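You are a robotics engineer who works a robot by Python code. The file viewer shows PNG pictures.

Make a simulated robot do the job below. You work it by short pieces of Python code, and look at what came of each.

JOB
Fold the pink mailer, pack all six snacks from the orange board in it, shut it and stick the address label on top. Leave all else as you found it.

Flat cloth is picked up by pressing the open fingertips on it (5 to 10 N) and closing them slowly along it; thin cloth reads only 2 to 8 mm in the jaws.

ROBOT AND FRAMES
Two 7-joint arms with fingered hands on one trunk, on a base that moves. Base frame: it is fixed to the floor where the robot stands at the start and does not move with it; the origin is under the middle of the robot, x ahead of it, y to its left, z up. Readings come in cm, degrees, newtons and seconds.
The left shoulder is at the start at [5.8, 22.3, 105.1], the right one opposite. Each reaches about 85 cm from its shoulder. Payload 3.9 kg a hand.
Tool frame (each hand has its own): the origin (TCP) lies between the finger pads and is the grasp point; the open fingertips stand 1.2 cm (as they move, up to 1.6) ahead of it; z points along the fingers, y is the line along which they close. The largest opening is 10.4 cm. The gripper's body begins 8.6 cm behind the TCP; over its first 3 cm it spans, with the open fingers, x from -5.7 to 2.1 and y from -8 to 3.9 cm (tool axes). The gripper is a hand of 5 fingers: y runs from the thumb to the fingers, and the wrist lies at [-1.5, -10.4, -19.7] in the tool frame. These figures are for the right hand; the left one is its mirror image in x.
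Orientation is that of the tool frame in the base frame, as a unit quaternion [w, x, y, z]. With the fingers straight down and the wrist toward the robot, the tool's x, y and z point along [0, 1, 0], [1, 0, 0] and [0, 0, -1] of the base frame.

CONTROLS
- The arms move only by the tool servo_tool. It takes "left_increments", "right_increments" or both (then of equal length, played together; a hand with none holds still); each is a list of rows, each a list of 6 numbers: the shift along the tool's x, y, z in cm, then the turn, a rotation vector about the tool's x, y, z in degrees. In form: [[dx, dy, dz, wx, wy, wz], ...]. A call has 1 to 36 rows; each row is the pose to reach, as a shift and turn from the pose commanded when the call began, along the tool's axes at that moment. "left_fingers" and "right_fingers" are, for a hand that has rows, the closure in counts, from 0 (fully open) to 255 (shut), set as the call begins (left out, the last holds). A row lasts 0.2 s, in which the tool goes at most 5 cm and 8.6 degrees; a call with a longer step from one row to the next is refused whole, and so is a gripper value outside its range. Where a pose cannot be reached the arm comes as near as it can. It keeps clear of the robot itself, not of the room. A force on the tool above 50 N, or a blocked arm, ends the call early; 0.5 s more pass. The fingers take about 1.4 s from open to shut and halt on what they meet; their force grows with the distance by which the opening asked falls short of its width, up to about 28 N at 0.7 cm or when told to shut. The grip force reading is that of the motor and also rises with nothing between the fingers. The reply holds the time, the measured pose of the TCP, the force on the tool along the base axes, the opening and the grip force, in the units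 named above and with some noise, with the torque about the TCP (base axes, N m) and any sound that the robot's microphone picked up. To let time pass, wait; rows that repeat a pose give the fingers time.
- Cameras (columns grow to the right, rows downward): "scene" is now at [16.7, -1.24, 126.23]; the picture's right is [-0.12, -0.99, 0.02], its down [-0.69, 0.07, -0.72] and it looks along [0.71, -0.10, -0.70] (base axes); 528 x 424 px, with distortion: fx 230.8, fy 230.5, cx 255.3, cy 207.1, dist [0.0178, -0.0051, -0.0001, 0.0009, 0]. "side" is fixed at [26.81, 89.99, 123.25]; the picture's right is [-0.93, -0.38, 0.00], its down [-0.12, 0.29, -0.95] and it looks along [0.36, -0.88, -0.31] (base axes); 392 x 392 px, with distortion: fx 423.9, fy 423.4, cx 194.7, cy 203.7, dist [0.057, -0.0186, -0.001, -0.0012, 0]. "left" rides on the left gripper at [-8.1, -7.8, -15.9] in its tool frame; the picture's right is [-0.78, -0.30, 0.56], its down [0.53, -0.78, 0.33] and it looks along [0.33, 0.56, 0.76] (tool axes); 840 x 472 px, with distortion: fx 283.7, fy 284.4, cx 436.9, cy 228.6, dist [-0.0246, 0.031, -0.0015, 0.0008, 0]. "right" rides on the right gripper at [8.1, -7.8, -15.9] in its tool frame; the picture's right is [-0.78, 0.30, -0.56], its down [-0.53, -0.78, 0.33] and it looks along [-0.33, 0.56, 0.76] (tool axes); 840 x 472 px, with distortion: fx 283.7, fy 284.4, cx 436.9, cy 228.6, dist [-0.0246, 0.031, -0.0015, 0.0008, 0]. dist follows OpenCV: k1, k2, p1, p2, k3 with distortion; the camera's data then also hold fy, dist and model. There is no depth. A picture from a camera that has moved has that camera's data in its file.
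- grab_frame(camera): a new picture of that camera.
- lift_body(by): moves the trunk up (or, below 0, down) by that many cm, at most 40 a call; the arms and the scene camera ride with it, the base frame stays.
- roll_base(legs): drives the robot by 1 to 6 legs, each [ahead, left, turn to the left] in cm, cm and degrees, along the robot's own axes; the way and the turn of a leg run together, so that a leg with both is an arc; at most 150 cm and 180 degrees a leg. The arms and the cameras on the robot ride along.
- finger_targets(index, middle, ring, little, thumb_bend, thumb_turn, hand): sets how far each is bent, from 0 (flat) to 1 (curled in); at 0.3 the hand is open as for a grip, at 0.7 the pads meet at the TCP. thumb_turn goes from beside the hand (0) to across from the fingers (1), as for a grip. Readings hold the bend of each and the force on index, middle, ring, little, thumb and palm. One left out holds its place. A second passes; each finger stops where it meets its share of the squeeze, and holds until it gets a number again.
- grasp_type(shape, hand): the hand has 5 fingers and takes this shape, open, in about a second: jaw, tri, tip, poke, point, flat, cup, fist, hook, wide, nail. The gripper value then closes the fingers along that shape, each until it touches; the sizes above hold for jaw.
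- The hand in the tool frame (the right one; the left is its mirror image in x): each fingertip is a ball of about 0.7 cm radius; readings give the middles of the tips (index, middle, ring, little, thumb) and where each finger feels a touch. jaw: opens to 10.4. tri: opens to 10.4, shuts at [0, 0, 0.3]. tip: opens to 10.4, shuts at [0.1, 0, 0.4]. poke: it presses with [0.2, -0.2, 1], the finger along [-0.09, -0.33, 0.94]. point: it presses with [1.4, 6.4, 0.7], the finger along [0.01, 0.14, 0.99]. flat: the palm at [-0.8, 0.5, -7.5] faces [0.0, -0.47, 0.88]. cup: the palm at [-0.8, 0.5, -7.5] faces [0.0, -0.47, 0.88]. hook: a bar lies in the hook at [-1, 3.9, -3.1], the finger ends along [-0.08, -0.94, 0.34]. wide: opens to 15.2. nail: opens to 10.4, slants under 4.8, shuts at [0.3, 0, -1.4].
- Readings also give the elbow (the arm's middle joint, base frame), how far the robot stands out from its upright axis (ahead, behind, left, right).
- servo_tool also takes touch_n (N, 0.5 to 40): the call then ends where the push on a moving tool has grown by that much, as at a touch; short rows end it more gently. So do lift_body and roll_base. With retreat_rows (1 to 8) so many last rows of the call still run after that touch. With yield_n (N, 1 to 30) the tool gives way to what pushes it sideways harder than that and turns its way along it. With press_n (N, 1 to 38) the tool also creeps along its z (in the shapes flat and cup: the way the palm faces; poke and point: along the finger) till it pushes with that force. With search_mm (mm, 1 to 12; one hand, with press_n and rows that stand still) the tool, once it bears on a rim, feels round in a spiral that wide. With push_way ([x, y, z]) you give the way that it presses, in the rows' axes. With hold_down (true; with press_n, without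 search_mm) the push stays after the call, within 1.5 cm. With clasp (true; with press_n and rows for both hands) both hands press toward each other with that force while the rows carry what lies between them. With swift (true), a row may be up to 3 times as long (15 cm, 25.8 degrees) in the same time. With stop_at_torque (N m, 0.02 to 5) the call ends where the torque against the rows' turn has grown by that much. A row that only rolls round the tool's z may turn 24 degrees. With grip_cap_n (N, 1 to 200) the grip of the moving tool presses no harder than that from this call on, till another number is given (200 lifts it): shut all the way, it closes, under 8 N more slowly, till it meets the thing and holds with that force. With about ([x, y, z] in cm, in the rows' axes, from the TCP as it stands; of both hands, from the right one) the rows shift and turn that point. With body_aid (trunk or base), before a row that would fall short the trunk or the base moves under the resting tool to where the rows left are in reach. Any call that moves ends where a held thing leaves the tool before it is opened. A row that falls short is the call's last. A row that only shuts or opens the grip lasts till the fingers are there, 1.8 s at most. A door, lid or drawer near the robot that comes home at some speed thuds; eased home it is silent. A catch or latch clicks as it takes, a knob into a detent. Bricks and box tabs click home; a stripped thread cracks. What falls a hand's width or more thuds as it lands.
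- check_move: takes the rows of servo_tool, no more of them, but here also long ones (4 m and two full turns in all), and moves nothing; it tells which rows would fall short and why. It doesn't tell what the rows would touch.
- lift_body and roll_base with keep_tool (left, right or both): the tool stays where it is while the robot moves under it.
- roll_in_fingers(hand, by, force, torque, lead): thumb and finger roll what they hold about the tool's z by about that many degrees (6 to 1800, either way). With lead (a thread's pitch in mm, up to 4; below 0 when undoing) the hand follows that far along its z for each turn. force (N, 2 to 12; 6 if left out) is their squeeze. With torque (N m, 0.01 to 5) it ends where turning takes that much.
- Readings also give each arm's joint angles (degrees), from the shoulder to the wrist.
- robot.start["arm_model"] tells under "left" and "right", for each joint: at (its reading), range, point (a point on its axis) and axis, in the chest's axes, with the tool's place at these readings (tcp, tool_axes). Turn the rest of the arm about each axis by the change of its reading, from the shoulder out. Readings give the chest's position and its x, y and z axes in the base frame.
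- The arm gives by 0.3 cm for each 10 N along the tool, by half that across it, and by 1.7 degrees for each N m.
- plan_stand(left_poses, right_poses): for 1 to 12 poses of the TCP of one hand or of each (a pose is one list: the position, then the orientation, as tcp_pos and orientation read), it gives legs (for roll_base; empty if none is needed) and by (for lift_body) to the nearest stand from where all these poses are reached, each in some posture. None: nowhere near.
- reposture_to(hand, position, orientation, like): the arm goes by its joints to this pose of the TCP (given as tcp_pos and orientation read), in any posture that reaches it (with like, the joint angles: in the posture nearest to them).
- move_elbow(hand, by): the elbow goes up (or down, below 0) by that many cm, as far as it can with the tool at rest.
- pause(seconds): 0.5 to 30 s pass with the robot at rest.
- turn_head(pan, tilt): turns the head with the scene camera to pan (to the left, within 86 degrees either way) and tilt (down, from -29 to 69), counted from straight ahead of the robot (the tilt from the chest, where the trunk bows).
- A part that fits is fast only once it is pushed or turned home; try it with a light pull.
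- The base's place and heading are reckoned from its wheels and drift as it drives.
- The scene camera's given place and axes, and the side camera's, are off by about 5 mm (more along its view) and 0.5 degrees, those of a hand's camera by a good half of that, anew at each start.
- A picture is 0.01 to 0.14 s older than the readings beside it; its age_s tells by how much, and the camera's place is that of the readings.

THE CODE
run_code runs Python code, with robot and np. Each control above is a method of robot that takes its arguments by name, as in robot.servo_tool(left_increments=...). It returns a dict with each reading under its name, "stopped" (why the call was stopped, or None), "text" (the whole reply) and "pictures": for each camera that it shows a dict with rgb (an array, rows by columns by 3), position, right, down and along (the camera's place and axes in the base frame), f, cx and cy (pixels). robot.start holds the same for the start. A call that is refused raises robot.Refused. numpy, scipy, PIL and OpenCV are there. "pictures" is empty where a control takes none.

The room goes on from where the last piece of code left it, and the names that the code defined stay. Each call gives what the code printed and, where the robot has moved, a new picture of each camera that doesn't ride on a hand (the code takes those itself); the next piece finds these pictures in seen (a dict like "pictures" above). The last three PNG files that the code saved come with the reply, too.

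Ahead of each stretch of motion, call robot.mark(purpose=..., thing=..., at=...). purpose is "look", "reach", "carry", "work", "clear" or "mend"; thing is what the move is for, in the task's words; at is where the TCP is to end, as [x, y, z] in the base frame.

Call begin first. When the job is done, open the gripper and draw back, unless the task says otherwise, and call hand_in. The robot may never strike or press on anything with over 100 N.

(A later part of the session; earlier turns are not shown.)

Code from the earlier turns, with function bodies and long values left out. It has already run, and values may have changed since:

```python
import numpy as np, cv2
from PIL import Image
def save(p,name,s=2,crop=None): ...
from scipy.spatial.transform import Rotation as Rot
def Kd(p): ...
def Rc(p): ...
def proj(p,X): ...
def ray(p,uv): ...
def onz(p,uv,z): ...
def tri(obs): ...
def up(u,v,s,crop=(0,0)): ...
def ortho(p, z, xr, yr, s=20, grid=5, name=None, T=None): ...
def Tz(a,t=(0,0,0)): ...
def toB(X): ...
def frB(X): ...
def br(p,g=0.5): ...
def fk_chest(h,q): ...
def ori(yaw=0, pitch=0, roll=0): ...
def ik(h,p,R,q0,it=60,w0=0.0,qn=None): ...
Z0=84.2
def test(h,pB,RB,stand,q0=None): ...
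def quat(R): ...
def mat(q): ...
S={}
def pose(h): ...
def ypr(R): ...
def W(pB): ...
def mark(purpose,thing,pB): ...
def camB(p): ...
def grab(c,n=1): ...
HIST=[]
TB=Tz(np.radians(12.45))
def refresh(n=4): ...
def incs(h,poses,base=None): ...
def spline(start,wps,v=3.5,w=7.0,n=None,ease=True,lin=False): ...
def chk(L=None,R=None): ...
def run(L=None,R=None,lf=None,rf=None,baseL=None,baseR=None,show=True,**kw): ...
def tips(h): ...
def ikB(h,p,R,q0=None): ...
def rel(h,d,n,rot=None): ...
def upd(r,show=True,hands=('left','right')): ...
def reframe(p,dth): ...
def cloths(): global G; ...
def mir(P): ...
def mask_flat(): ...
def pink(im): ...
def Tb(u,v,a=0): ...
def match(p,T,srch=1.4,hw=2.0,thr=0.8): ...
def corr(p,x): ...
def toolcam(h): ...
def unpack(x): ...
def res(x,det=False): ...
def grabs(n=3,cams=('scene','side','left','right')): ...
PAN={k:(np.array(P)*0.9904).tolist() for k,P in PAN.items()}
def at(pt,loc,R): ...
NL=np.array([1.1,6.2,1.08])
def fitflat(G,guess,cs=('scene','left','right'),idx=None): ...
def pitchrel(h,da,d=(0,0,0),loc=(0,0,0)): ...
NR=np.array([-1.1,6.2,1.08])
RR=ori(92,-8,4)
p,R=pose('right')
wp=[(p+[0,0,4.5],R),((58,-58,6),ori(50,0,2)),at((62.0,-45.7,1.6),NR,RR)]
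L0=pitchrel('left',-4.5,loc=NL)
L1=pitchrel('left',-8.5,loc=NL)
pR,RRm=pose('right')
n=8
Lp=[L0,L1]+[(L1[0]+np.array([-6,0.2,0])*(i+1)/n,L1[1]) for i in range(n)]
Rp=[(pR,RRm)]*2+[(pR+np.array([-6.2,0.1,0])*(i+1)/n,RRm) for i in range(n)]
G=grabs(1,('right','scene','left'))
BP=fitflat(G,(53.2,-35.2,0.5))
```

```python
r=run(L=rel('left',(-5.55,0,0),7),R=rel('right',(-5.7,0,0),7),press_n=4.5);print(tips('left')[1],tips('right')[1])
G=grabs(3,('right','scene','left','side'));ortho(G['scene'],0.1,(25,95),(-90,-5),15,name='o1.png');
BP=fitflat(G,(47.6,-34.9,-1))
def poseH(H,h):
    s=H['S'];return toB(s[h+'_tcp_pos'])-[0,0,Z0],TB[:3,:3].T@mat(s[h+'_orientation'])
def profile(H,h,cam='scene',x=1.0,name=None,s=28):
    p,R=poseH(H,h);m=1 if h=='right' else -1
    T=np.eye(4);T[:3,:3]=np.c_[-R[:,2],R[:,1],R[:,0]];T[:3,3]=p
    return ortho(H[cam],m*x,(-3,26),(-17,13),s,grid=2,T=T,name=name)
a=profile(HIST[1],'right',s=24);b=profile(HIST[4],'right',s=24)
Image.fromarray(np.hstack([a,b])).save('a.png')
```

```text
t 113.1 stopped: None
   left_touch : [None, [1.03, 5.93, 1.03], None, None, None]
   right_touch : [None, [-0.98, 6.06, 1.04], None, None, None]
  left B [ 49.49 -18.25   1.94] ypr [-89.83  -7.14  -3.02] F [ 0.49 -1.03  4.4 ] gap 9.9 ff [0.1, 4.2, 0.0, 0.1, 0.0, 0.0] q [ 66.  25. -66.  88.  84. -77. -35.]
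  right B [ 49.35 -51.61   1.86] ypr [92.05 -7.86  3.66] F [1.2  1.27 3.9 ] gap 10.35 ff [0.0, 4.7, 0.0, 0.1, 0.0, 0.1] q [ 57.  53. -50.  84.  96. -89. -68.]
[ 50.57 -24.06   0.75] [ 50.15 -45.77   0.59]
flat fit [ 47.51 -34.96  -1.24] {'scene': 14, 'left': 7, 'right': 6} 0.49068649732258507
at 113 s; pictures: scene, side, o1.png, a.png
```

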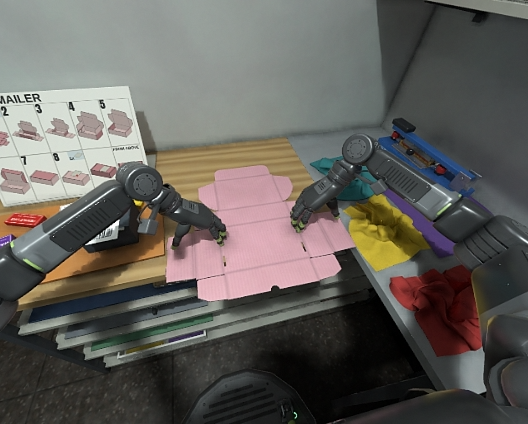

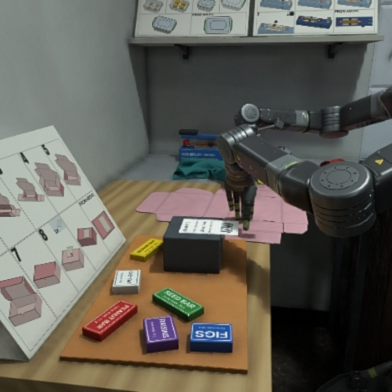

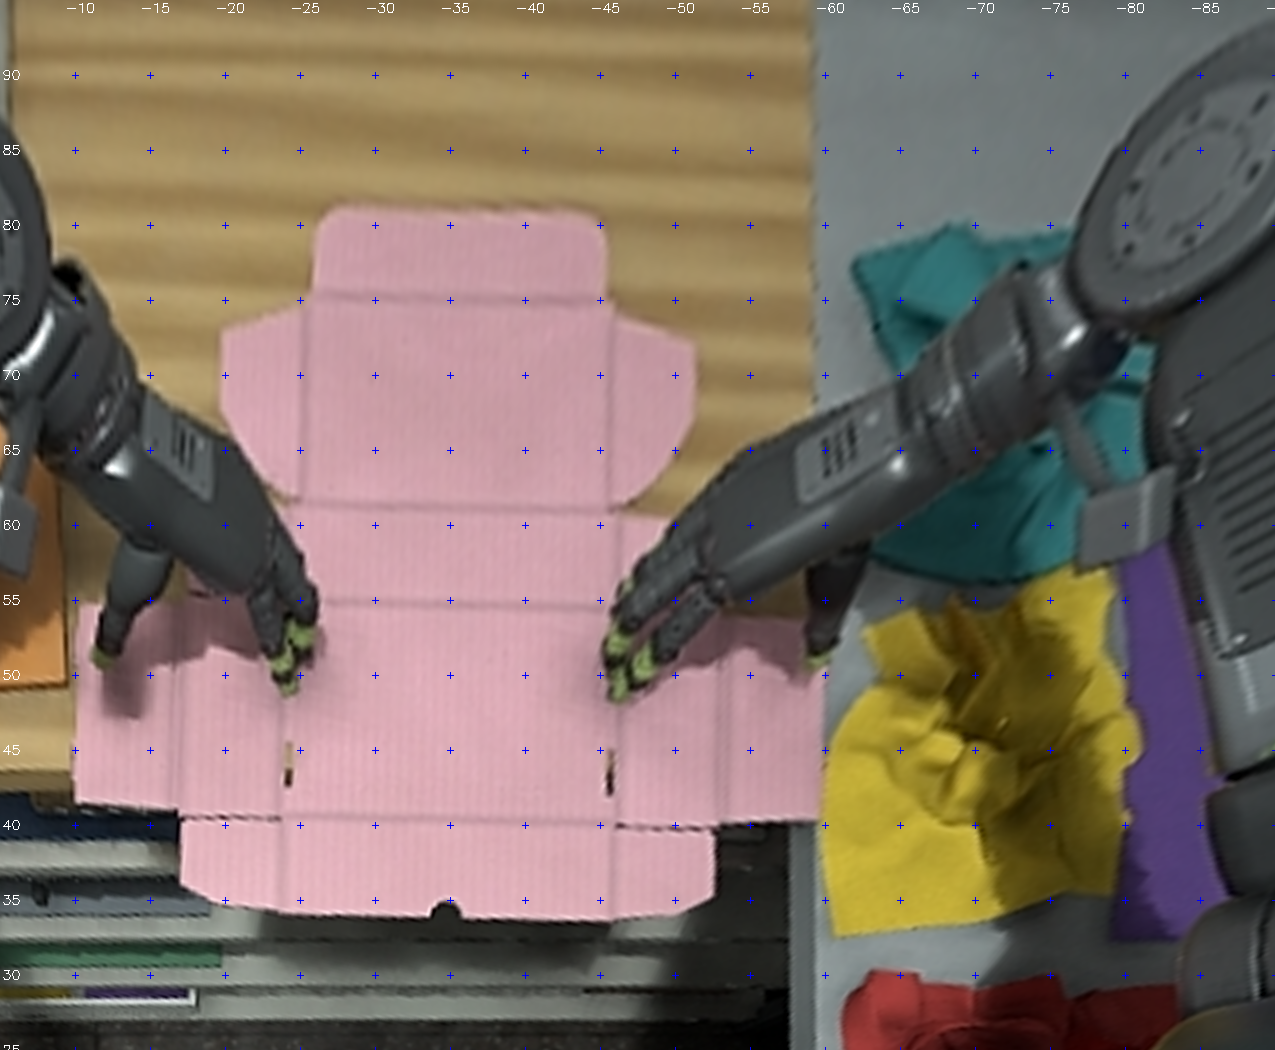

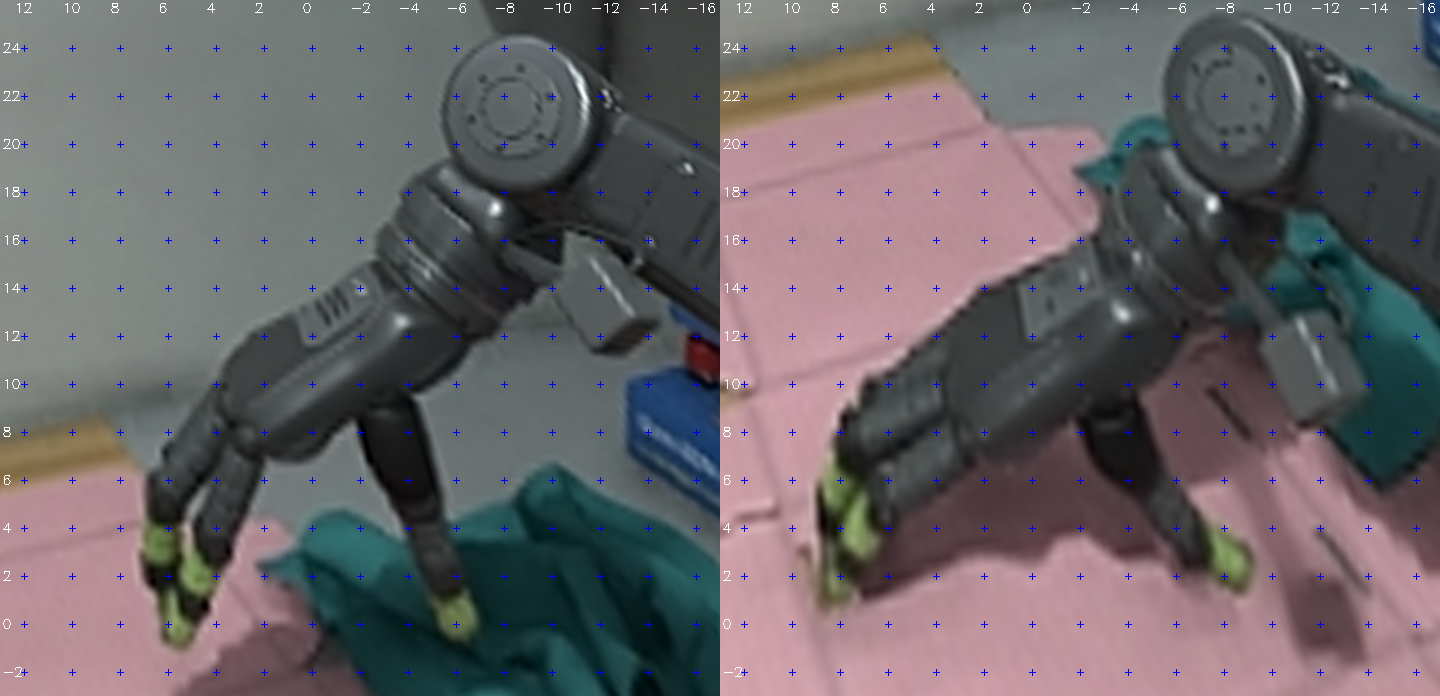

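```python
TREE={'front':('base','u',-7.18),'back':('base','u',7.18),'lid':('back','u',13.62),'tuck':('lid','u',27.43)}
for s,m in(('L',1),('R',-1)):
    TREE.update({'fear'+s:('front','v',m*11.0),'bear'+s:('back','v',m*11.0),'dust'+s:('lid','v',m*10.2),'outer'+s:('base','v',m*11.29),'strip'+s:('outer'+s,'v',m*17.83),'inner'+s:('strip'+s,'v',m*18.52)})
def hingeT(kind,c,a):
    ax=np.array([0,-np.sign(c),0.]) if kind=='u' else np.array([np.sign(c),0,0.]);p=np.array([c,0,0.]) if kind=='u' else np.array([0,c,0.])
    T=np.eye(4);T[:3,:3]=Rot.from_rotvec(ax*np.radians(a)).as_matrix();T[:3,3]=p-T[:3,:3]@p;return T
def boxT(B,A):
    T0=Tz(np.radians(B[2]),(B[0],B[1],0.1))
    if A.get('tilt',0):
        Tt=np.eye(4);Tt[:3,:3]=Rot.from_euler('y',-A['tilt'],degrees=True).as_matrix();c=np.array([43.9,0,-0.15]);Tt[:3,3]=c-Tt[:3,:3]@c;T0=Tt@T0
    T={'base':T0}
    for k,(par,kind,c) in TREE.items(): T[k]=T[par]@hingeT(kind,c,A.get(k,0))
    return T
def bp(B,A,k,uv,off=0): 
    T=boxT(B,A)[k];return T[:3,:3]@np.array([uv[0],uv[1],off])+T[:3,3]
def polys(B,A):
    T=boxT(B,A);return {k:np.c_[np.array(P),np.zeros(len(P))]@T[k][:3,:3].T+T[k][:3,3] for k,P in PAN.items()}
SAMP={}
for k,P in PAN.items():
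    P=np.array(P,np.float32);pts=[]
    for i in range(len(P)):
        a,b=P[i],P[(i+1)%len(P)];n=max(1,int(np.linalg.norm(b-a)/0.35));pts+=[a+(b-a)*j/n for j in range(n)]
    for u in np.arange(P[:,0].min(),P[:,0].max(),0.45):
        for v in np.arange(P[:,1].min(),P[:,1].max(),0.45):
            if cv2.pointPolygonTest(P,(float(u),float(v)),False)>0: pts.append((u,v))
    SAMP[k]=np.c_[np.array(pts),np.full(len(pts),-0.12)]
MCP=np.array([(1.2,2.3,-7.4),(-0.9,2.9,-7.8),(-2.9,2.6,-7.7),(-4.7,1.8,-8.0),(0.0,-3.0,-8.5)]);LEN=[(4.6,4.05),(4.8,4.45),(4.6,4.3),(3.9,3.6),(4.6,4.7)]
FN=['index','middle','ring','little','thumb']
def caps_tool(h,tp):
    m=np.array([1 if h=='right' else -1,1,1.]);tp=np.array(tp)*m;C=[]
    for i in range(5):
        a,b=MCP[i],tp[i];d=np.linalg.norm(b-a);l1,l2=LEN[i];e=(b-a)/d
        if d>=l1+l2: k=a+e*d*l1/(l1+l2)
        else:
            x=(l1*l1-l2*l2+d*d)/(2*d);hh=np.sqrt(max(l1*l1-x*x,0));nrm=np.array([0,e[2],-e[1]])*(1 if i<4 else -1);nrm/=np.linalg.norm(nrm);k=a+e*x+nrm*hh
        C+=[(FN[i]+'1',a,k,0.9 if i<4 else 1.4),(FN[i]+'2',k,b,0.75 if i<4 else 0.85)]
    for x0,x1 in((0.6,0.0),(-1.7,-1.5),(-4.1,-3.0)): C.append(('palm',np.array([x0,1.8,-8.4]),np.array([x1,-4,-11.9]),1.8))
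    C+=[('flange',np.array([-1.5,-6.3,-14.3]),np.array([-1.5,-10.4,-19.7]),3.5),('wrist',np.array([-1.5,-10.4,-19.7]),np.array([-1.5,-10.4,-19.7]),4.6),
        ('cam',np.array([8.5,-8.4,-16.8]),np.array([8.5,-8.4,-16.8]),2.7),('arm',np.array([1,-7.5,-15.8]),np.array([8.5,-8.4,-16.8]),0.9)]
    return [(n,a*m,b*m,r) for n,a,b,r in C]
def caps(h,P,tp=None):
    p,R=P;return [(n,R@a+p,R@b+p,r) for n,a,b,r in caps_tool(h,S[h+'_fingertips'] if tp is None else tp)]
def segd(X,a,b):
    d=b-a;t=np.clip((X-a)@d/max(d@d,1e-9),0,1);return np.linalg.norm(X-a-t[:,None]*d,axis=1)
def boxpts(lo,hi,st=0.7):
    g=[np.linspace(lo[i],hi[i],max(2,int((hi[i]-lo[i])/st)+1)) for i in range(3)];X=np.array(np.meshgrid(*g)).reshape(3,-1).T
    return X[((X<=np.array(lo)+1e-6)|(X>=np.array(hi)-1e-6)).any(1)]
ENV={'table':boxpts((43.9,-59.5,-3.2),(98,40,-0.15),0.8),'grey':boxpts((10,-90,-3.2),(98,-59.4,-0.15),0.8),'disp':boxpts((50,-2.6,0),(65.5,9.8,8.6)),'board':boxpts((49,-9.5,0),(75.5,33,0.5),1.0),
 'yellow':boxpts((33,-80,0),(55,-60,2.5),1.0),'teal':boxpts((57,-87,0),(82,-62,3),1.0),
 'poster':np.array([(76.7+t*15,v,t*26.6) for t in np.linspace(0,1,40) for v in np.arange(-5.5,45,0.8)])}
def clear(h,P,B,A,tp=None,thr=0.8,other=None,env=True):
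    T=boxT(B,A);D={k:SAMP[k]@T[k][:3,:3].T+T[k][:3,3] for k in PAN}
    if env: D.update(ENV)
    C=caps(h,P,tp);out={}
    for k,X in D.items():
        X=X[np.linalg.norm(X-P[0],axis=1)<32]
        if not len(X): continue
        for n,a,b,r in C:
            d=segd(X,a,b).min()-r-(0.12 if k in PAN else 0)
            if d<thr: out[k+':'+n]=round(float(min(d,out.get(k+':'+n,9))),2)
    if other is not None:
        for n,a,b,r in C:
            X=a+np.linspace(0,1,12)[:,None]*(b-a)
            for n2,a2,b2,r2 in other:
                d=segd(X,a2,b2).min()-r-r2
                if d<2.0: out['H:'+n2+':'+n]=round(float(d),2)
    return dict(sorted(out.items(),key=lambda x:x[1])[:7])
def overlay(p,B,A,name=None,s=2,crop=None,hands=(),only=None):
    im=p['rgb'];cr=crop or (0,0,im.shape[1],im.shape[0]);cr=[int(max(0,c)) for c in cr]
    im=cv2.resize(im[cr[1]:cr[3],cr[0]:cr[2]],None,fx=s,fy=s,interpolation=cv2.INTER_CUBIC)
    f=lambda X:np.round(((proj(p,X)-cr[:2])+.5)*s-.5).astype(np.int32)
    for k,X in polys(B,A).items():
        if only is not None and k not in only: continue
        X=np.concatenate([np.linspace(X[i],X[(i+1)%len(X)],8) for i in range(len(X))])
        Xc=(X-p['position'])@Rc(p).T
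        ok=(Xc[:,2]>1)&(np.hypot(Xc[:,0],Xc[:,1])<1.9*Xc[:,2]);uv=f(X)
        for i in range(len(X)-1):
            if ok[i] and ok[i+1]: cv2.line(im,tuple(map(int,uv[i])),tuple(map(int,uv[i+1])),(0,60,255),1,cv2.LINE_AA)
    for C in hands:
        for n,a,b,r in C:
            for X in np.linspace(a,b,3):
                cv2.circle(im,tuple(map(int,f(X)[0])),int(r*p['f']*s/np.linalg.norm(X-p['position'])),(255,255,0),1,cv2.LINE_AA)
    if name: Image.fromarray(im).save(name)
    return im
def sketch(B,A,hands,name=None,views=((0,25),(90,15),(-50,35)),c=None,s=11,size=520):
    c=np.array([B[0],B[1],7]) if c is None else np.array(c);out=[]
    for az,el in views:
        a,e=np.radians(az),np.radians(el);al=np.array([np.cos(a)*np.cos(e),-np.sin(a)*np.cos(e),-np.sin(e)]);ri=np.cross(al,[0,0,1.]);ri/=np.linalg.norm(ri);dn=np.cross(al,ri)
        im=np.full((size,size,3),235,np.uint8);items=[]
        f=lambda X:np.round(np.c_[(X-c)@ri,(X-c)@dn]*s+size/2).astype(int)
        cv2.polylines(im,[f(np.array([(43.9,-59.5,0),(43.9,10,0),(98,10,0),(98,-59.5,0.)]))],True,(160,120,60),1)
        T=boxT(B,A)
        for k in PAN:
            X=SAMP[k]@T[k][:3,:3].T+T[k][:3,3];sh=0.65+0.35*abs(T[k][:3,2]@np.array([0.3,0.5,0.8]));P=np.array(PAN[k],np.float32)
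            for x,uv,s2 in zip(X,f(X),SAMP[k]):
                edge=cv2.pointPolygonTest(P,(float(s2[0]),float(s2[1])),True)<0.02
                items.append(((x-c)@al-(0.3 if edge else 0),uv,int(s*0.17) if edge else int(s*0.36),(90,30,50) if edge else (240*sh,160*sh,175*sh)))
        for j,C in enumerate(hands):
            for n,a0,b0,r in C:
                for x in np.linspace(a0,b0,10): items.append(((x-c)@al-r*0.7,f(x[None])[0],int(r*s),((90,170,60) if n[-1]=='2' else (70+40*j+(x-c)@al*-1.5,75,95+(x-c)@al*-2))))
        for d,uv,r,col in sorted(items,key=lambda t:-t[0]): cv2.circle(im,(int(uv[0]),int(uv[1])),r,tuple(float(x) for x in col),-1)
        out.append(im)
    im=np.hstack(out)
    if name: Image.fromarray(im).save(name)
    return im
A={}
overlay(G['scene'],BP,A,'a.png',6,(110,120,400,310),[caps('left',pose('left')),caps('right',pose('right'))])
overlay(G['right'],BP,A,'b.png',2,None,[caps('left',pose('left'))]);
```

```text
at 113 s; pictures: a.png, b.png
```

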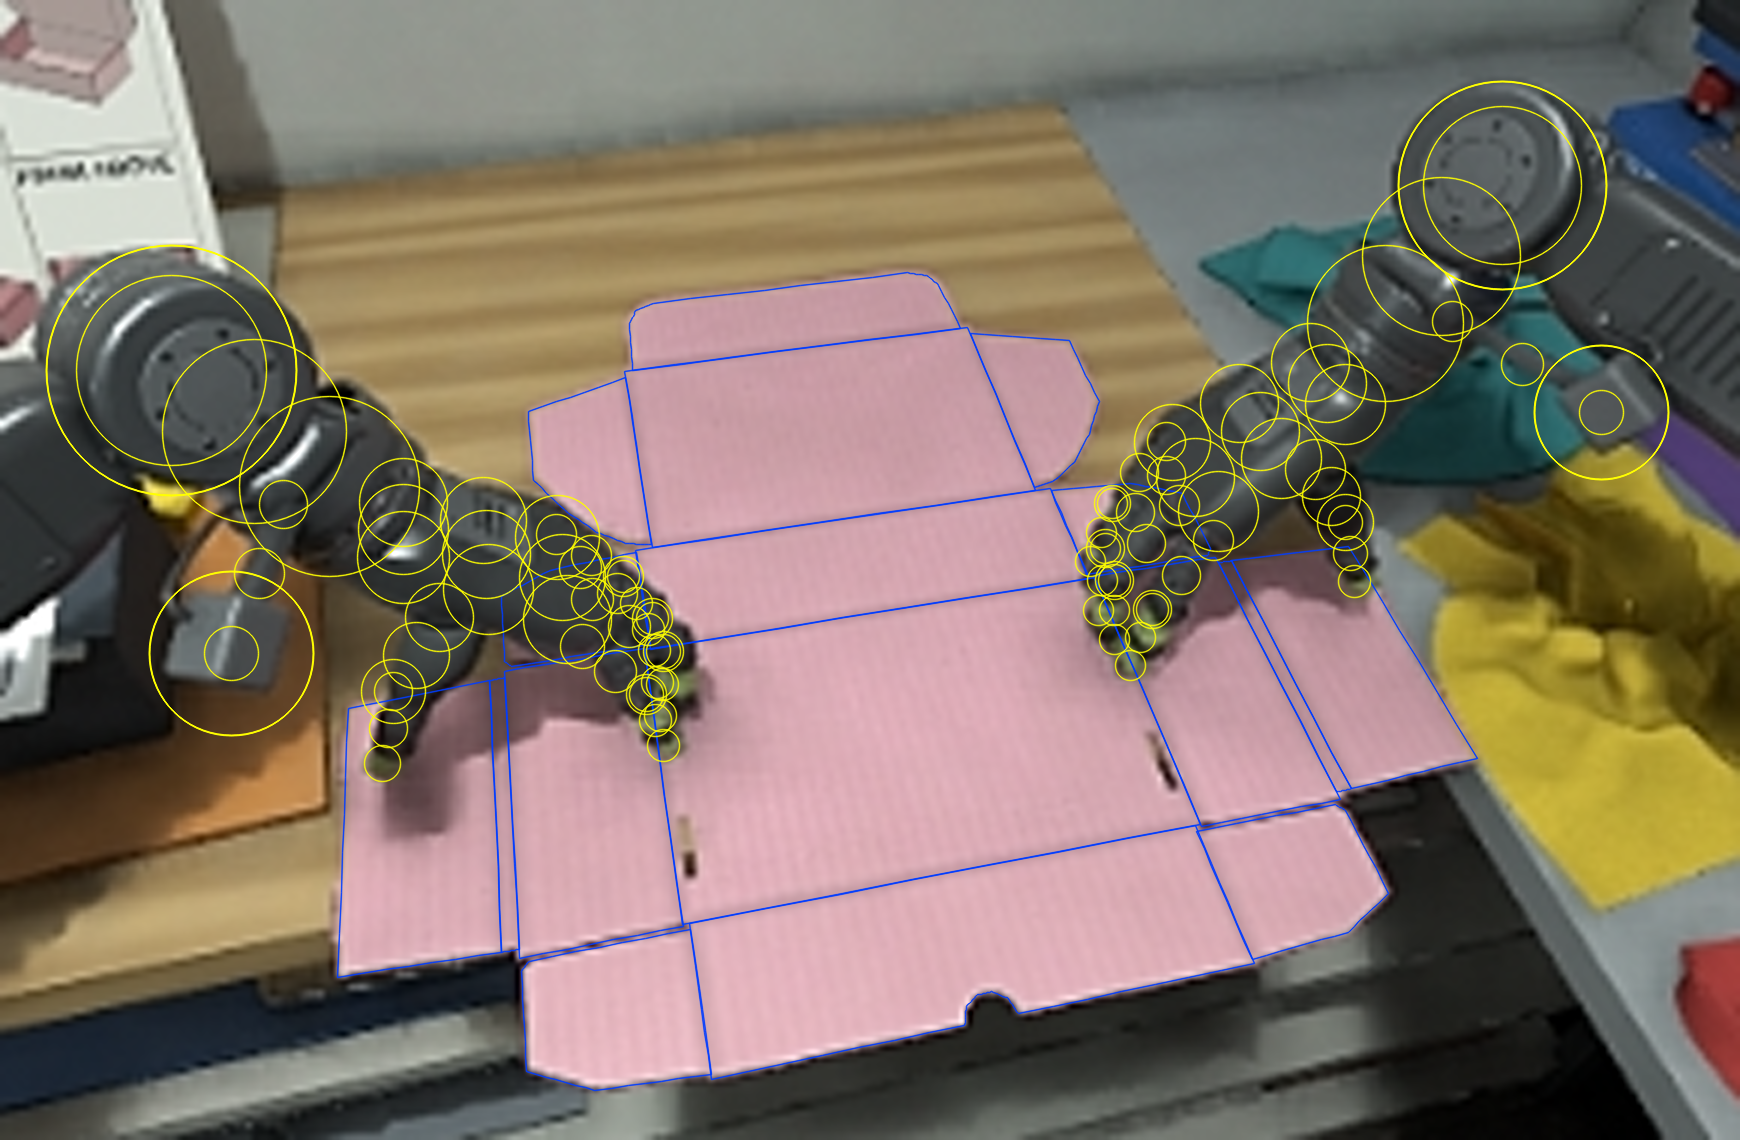

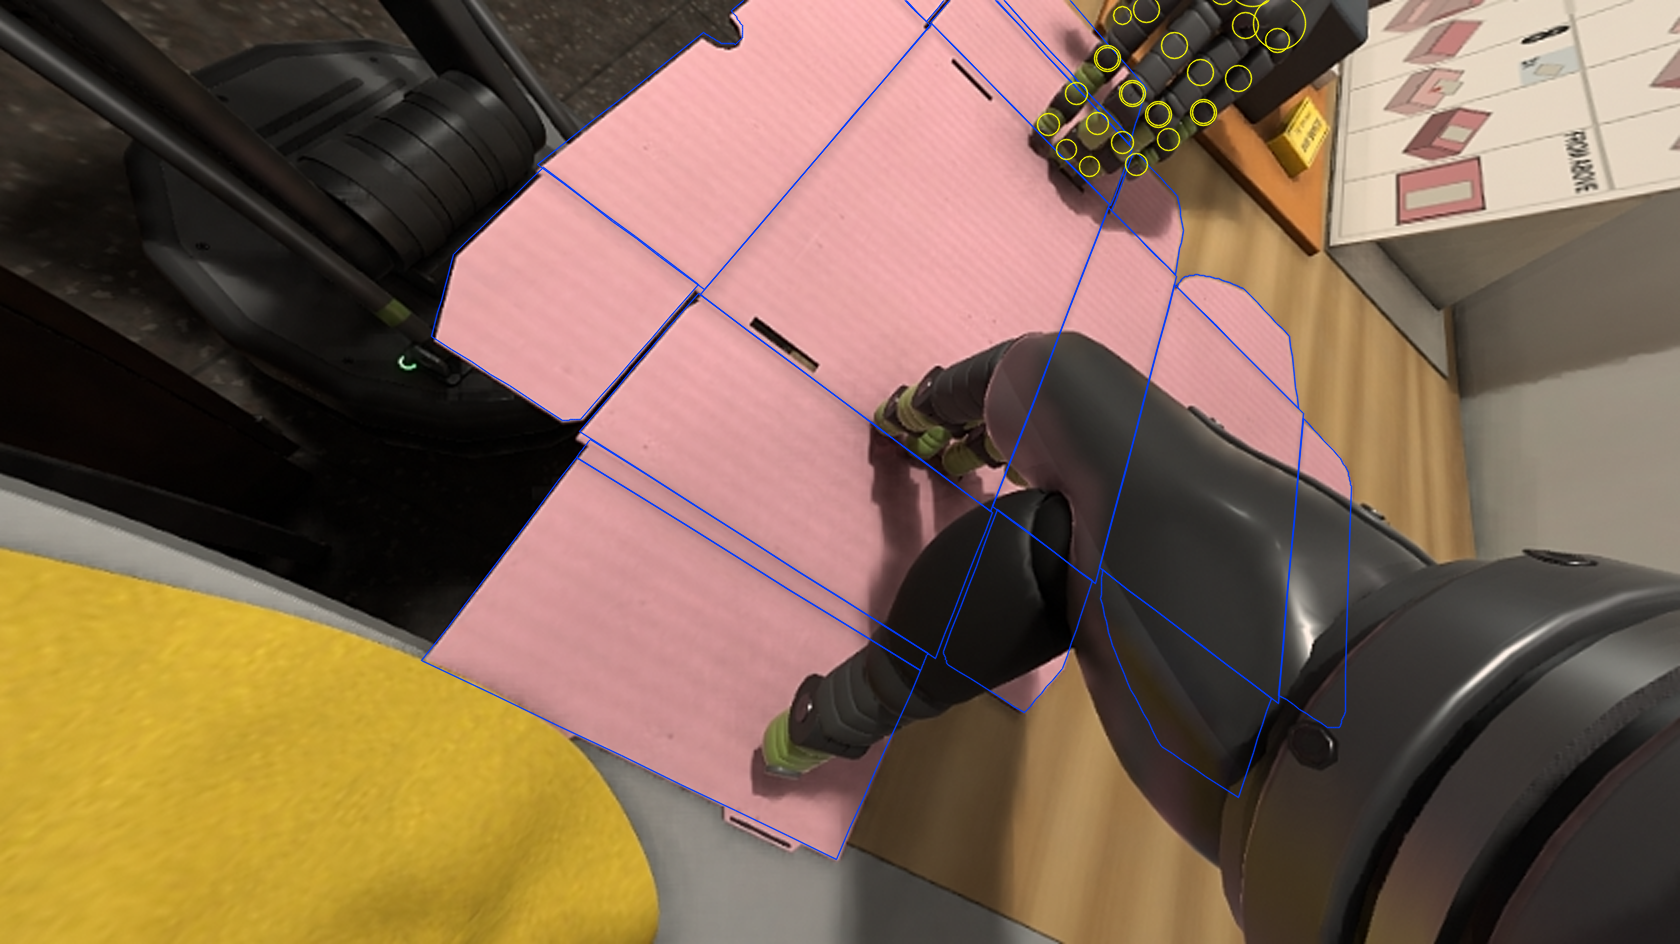

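```python
from scipy.optimize import brentq
def b2w(uv,z=0,B=None):
    B=BP if B is None else B;T=Tb(*B);X=T[:3,:3]@np.array([uv[0],uv[1],0.])+T[:3,3];X[2]=z;return X
TPR=np.array(S['right_fingertips']);TPR=np.array([[0.59,5.83,0.26],[-1.15,5.91,0.37],[-2.76,5.89,-0.03],[-4.33,5.71,-1.89],[0,-5.88,0.26]])
def level(yaw,roll,tp,i=0,dz=0.08):
    pit=brentq(lambda a:(ori(yaw,a,roll)@(tp[i]-tp[4]))[2]-dz,-20,20);return ori(yaw,pit,roll)
RH=level(60,-14,TPR);print(ypr(RH))
PH=at(b2w((-5.9,-8.6),0.83),TPR[4],RH)
print(PH[0],(TPR@RH.T+PH[0])-b2w((0,0)))
for a in(100,110,120,130): print(a,clear('right',PH,BP,{'back':a},TPR,thr=0.5,env=False))
mark('reach','pink mailer',PH[0])
p,R=pose('right')
Rp=spline((p,R),[(p+[0,0,1.6],R),(PH[0]+[0,0,1.3],RH)],v=2.5,w=7)
chk(R=Rp)
r=run(R=Rp)
r=run(R=spline(pose('right'),[(PH[0]+[0,0,0.3],RH),(PH[0]+[0,0,-0.4],RH)],v=0.3,ease=False),touch_n=2.5);print(tips('right')-b2w((0,0)))
```

```text
[ 60.     1.12 -14.  ]
[ 44.28 -38.3    1.19] [[-0.77  1.98  0.91]
 [ 0.75  1.2   1.23]
 [ 2.01  0.44  2.  ]
 [ 2.83 -0.29  4.18]
 [-6.08 -8.47  0.83]]
100 {'base:thumb2': -0.12, 'base:index2': 0.08, 'base:middle2': 0.39}
110 {'base:thumb2': -0.12, 'base:index2': 0.08, 'base:middle2': 0.39}
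120 {'lid:palm': -0.13, 'base:thumb2': -0.12, 'base:index2': 0.08, 'lid:little1': 0.14, 'lid:little2': 0.29, 'base:middle2': 0.39}
130 {'tuck:flange': -2.05, 'lid:palm': -1.83, 'tuck:wrist': -1.6, 'lid:flange': -1.28, 'lid:little2': -0.78, 'lid:little1': -0.52, 'lid:ring1': -0.49}
every row is in reach
right fingertips at the last pose, as now bent (base frame): [[52.7, -22.2, 86.3], [54.3, -22.6, 86.6], [55.9, -22.9, 87.3], [56.7, -23.6, 89.6], [49.8, -33.5, 86.3]]
t 115.3 stopped: None
   left_touch : [None, [0.96, 6.03, 1.07], None, None, None]
  left B [ 49.47 -18.24   1.91] ypr [-89.94  -7.04  -3.16] F [ 0.19 -0.55  3.8 ] gap 9.9 ff [0.1, 4.6, 0.1, 0.1, 0.0, 0.0] q [ 66.  25. -66.  87.  84. -77. -35.]
  right B [ 44.31 -38.21   2.5 ] ypr [ 59.96   0.71 -13.61] F [ 0.16  0.27 -0.9 ] gap 10.34 ff [0.0, 0.0, 0.0, 0.1, 0.0, 0.0] q [ 41.  58. -49. 127.  55. -62.  -5.]
t 117.3 stopped: stopped in row 6 (right hand): the force on the tool changed by as much as was asked; the commanded pose now lies on the row's line, as far along as the tool got
   left_touch : [None, [1.1, 6.04, 1.0], None, None, None]
   right_touch : [[0.76, 5.8, 0.94], None, None, None, [0.1, -6.02, 0.71]]
  left B [ 49.48 -18.25   1.89] ypr [-89.95  -6.92  -3.17] F [ 0.13 -1.26  1.4 ] gap 9.91 ff [0.0, 2.4, 0.0, 0.0, 0.0, 0.0] q [ 65.  25. -66.  88.  84. -77. -35.]
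  right B [ 44.24 -38.39   1.02] ypr [ 60.25   1.11 -14.13] F [-0.14  0.75  1.5 ] gap 10.33 ff [0.6, 0.0, 0.1, 0.1, 1.3, 0.0] q [ 39.  58. -50. 126.  53. -59.  -6.]
[[-0.88  1.93  0.67]
 [ 0.65  1.16  1.01]
 [ 2.05  0.43  1.72]
 [ 2.78 -0.3   3.97]
 [-6.22 -8.65  0.71]]
at 117 s; pictures: scene, side
```

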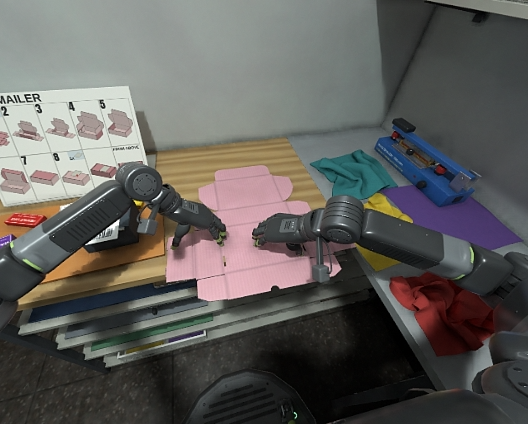

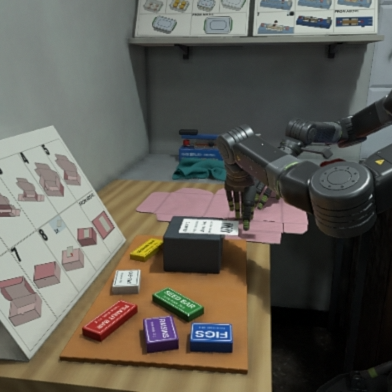

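```python
mark('reach','pink mailer (back wall)',(58,-9,3))
p,R=pose('left')
r=run(L=spline((p,R),[(p+[0,0,2],R),((57,-11,8.5),ori(-90,-12,0))],v=3))
r=robot.grasp_type(shape='flat',hand='left');upd(r);print(r['left_fingertips'],r['left_bend'])
G=grabs(2,('scene','right','left'))
profile(G,'left',name='a.png');save(G['right'],'b.png',2);save(G['left'],'c.png',2)
```

```text
t 119.0 stopped: None
   right_touch : [None, None, None, None, [0.37, -6.43, 0.73]]
  left B [ 57.08 -11.11   8.47] ypr [-89.99 -12.     0.04] F [0.41 0.01 0.1 ] gap 10.39 ff [0.1, 0.0, 0.0, 0.0, 0.0, 0.0] q [ 76.  25. -62.  74.  87. -87. -46.]
  right B [ 44.2  -38.45   1.06] ypr [ 60.25   1.11 -14.13] F [-0.36 -1.15  2.1 ] gap 9.34 ff [0.3, 0.0, 0.1, 0.0, 1.6, 0.0] q [ 39.  58. -50. 126.  53. -59.  -6.]
t 120.2 stopped: None
   right_touch : [[0.68, 5.64, 1.06], None, None, None, [0.32, -6.27, 0.83]]
  left B [ 57.07 -11.14   8.44] ypr [-89.85 -12.14  -0.05] F [0.36 1.15 0.2 ] gap 0.02 ff [0.1, 0.0, 0.1, 0.0, 0.0, 0.1] q [ 76.  25. -62.  74.  87. -87. -46.]
  right B [ 44.22 -38.44   1.1 ] ypr [ 60.25   1.11 -14.13] F [ 0.51 -0.93  3.7 ] gap 9.27 ff [0.5, 0.0, 0.1, 0.0, 2.5, 0.0] q [ 39.  58. -50. 126.  53. -59.  -6.]
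[[-1.26, 9.56, -2.22], [1.08, 10.12, -1.32], [3.23, 9.49, -1.98], [5.3, 7.17, -3.17], [-4.82, 5.15, -4.56]] [0.0, 0.04, 0.02, 0.05, 0.33, 0.11]
at 123 s; pictures: scene, side, a.png, b.png, c.png
```

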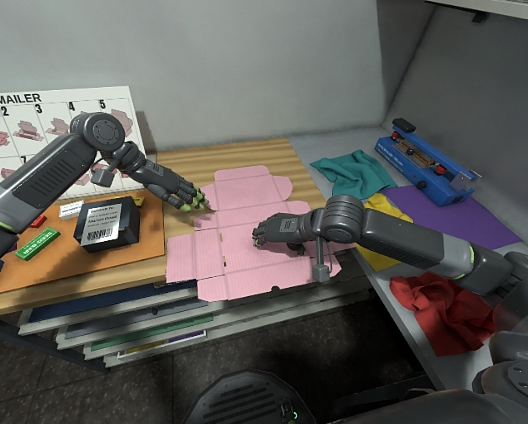

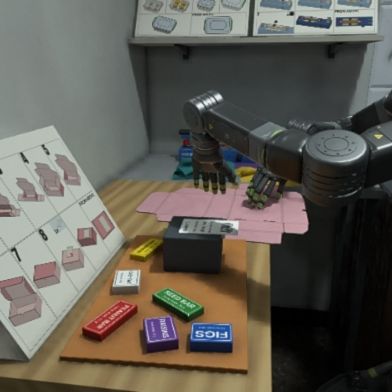

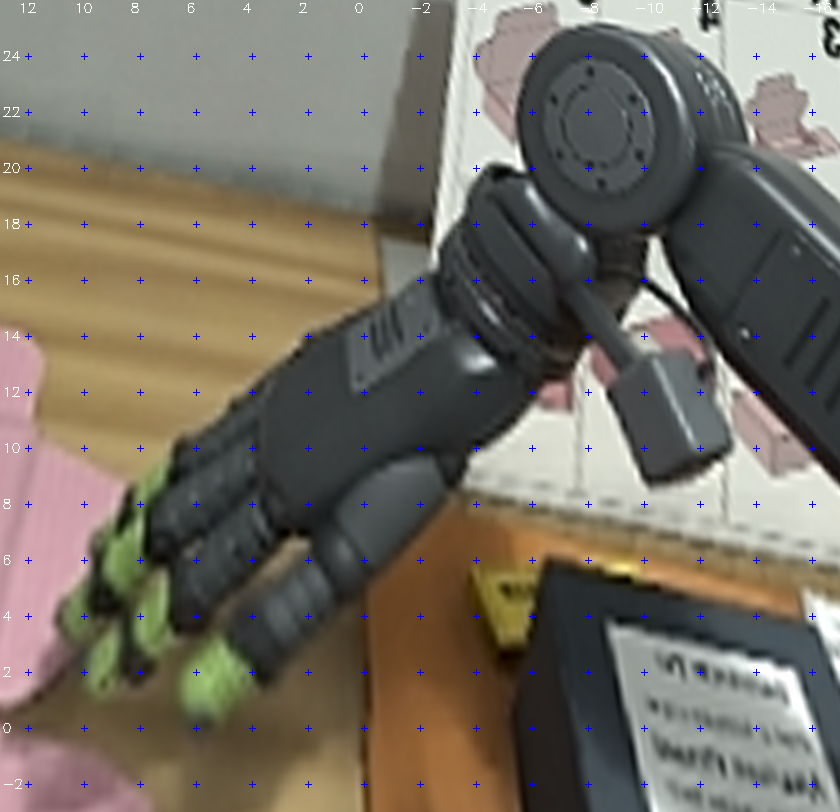

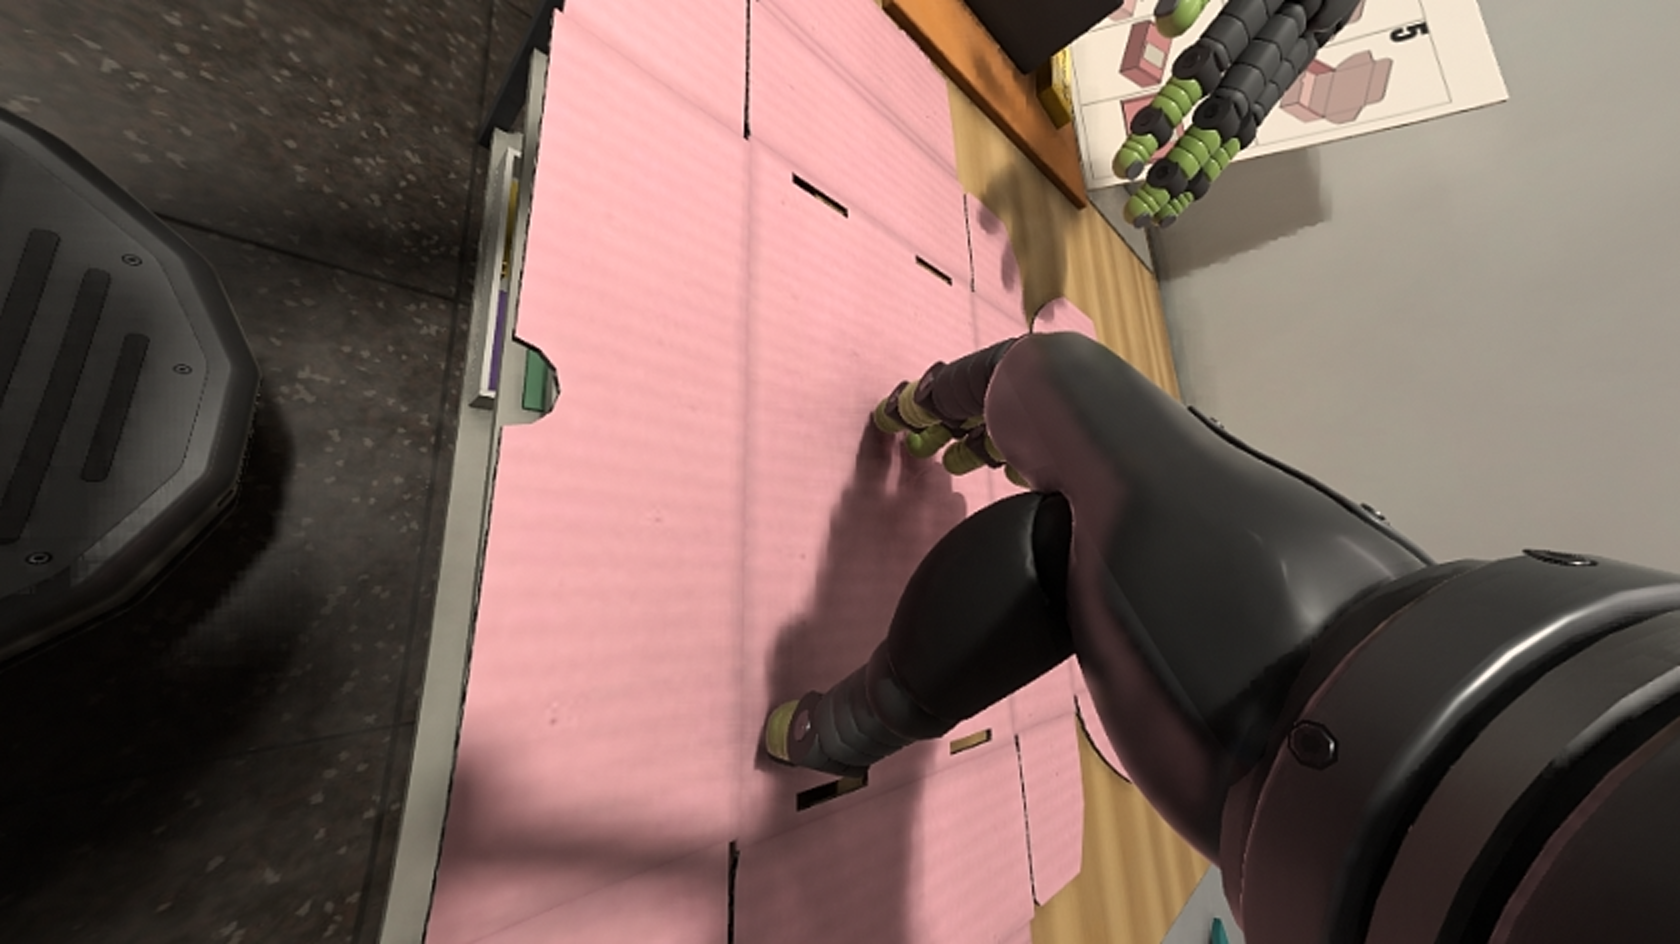

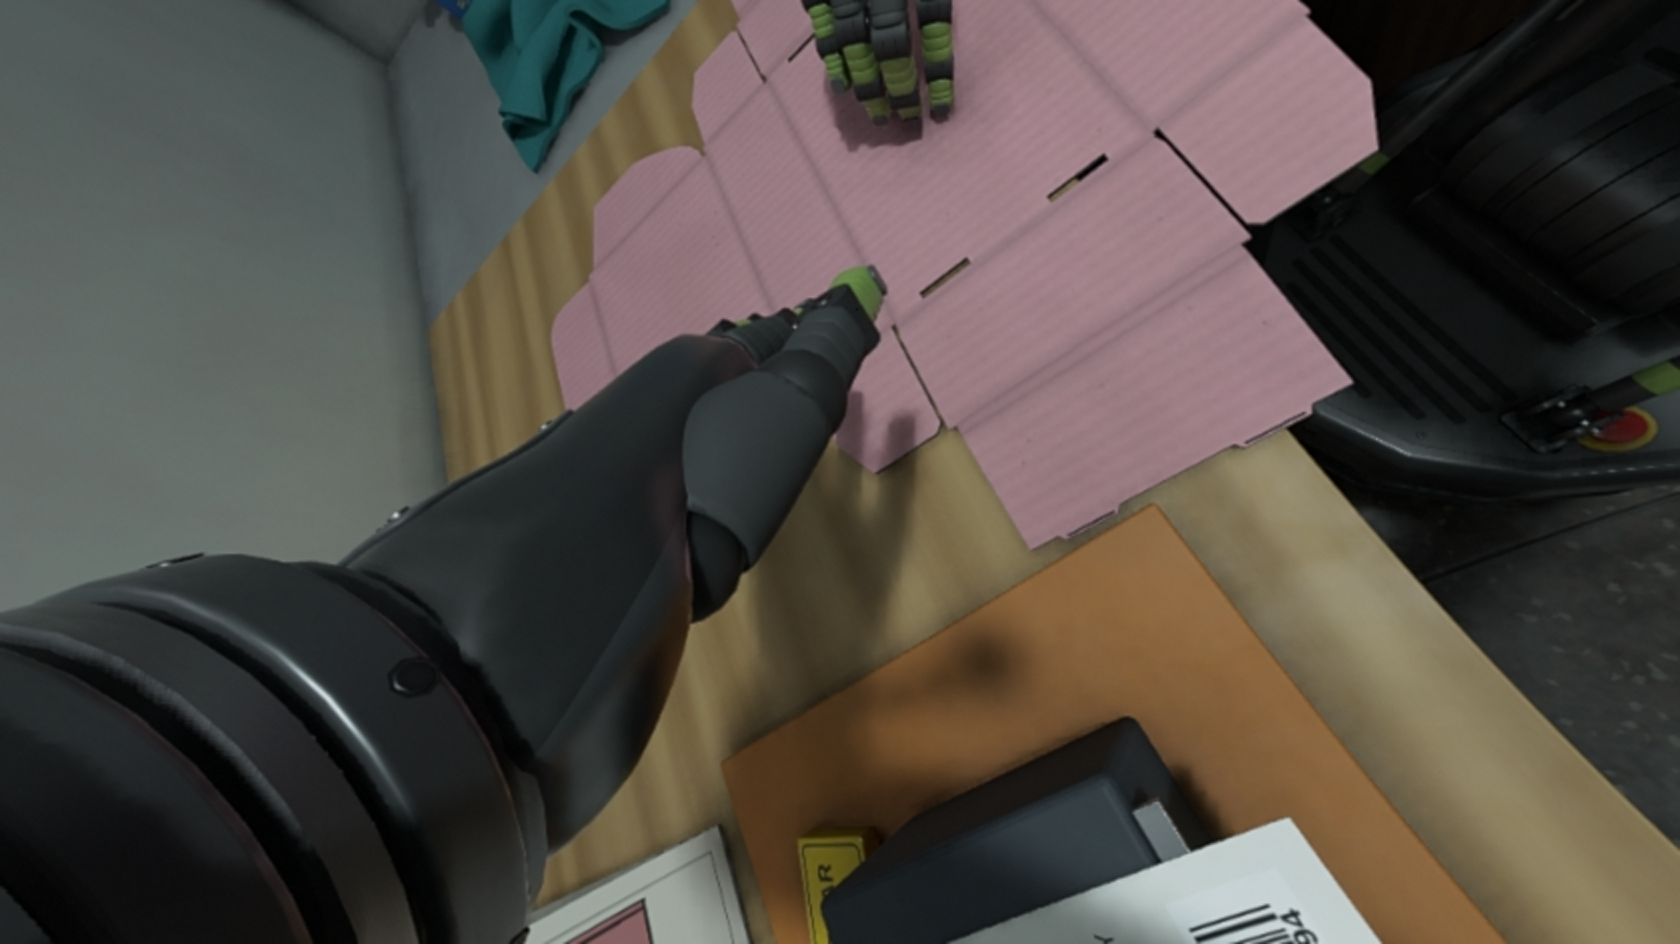

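```python
TPflat=np.array(S['left_fingertips'])
r=robot.finger_targets(hand='left',index=0,middle=0.95,ring=0.95,little=0.95,thumb_bend=0.7,thumb_turn=0.1);upd(r);print(r['left_fingertips'],r['left_bend'])
G=grabs(1,('scene','right','left','side'))
overlay(G['right'],BP,A,'b.png',4,(480,0,760,180),[caps('left',pose('left'))])
profile(G,'left',name='a.png');save(G['left'],'c.png',2)
```

```text
t 126.6 stopped: None
   left_mean force : [-0.09, 0.25, -0.04]
   right_mean force : [-0.18, -0.12, 2.73]
   right_touch : [None, None, None, None, [0.43, -6.3, 0.89]]
  left B [ 57.08 -11.11   8.44] ypr [-89.88 -12.     0.05] F [-0.45  0.3  -1.2 ] gap 9.79 ff [0.1, 0.0, 0.1, 0.0, 0.0, 0.0] q [ 76.  25. -62.  74.  87. -87. -46.]
  right B [ 44.23 -38.42   1.09] ypr [ 60.25   1.11 -14.13] F [-0.65  0.76  3.4 ] gap 9.37 ff [0.0, 0.0, 0.1, 0.1, 2.9, 0.0] q [ 39.  58. -50. 126.  53. -59.  -6.]
[[-1.22, 9.81, -2.72], [1.17, 4.66, 0.99], [3.2, 4.11, 0.39], [5.65, 2.9, -1.1], [-8.46, 1.39, -4.76]] [0.0, 0.37, 0.43, 0.51, 0.82, 0.25]
at 129 s; pictures: scene, side, b.png, a.png, c.png
```

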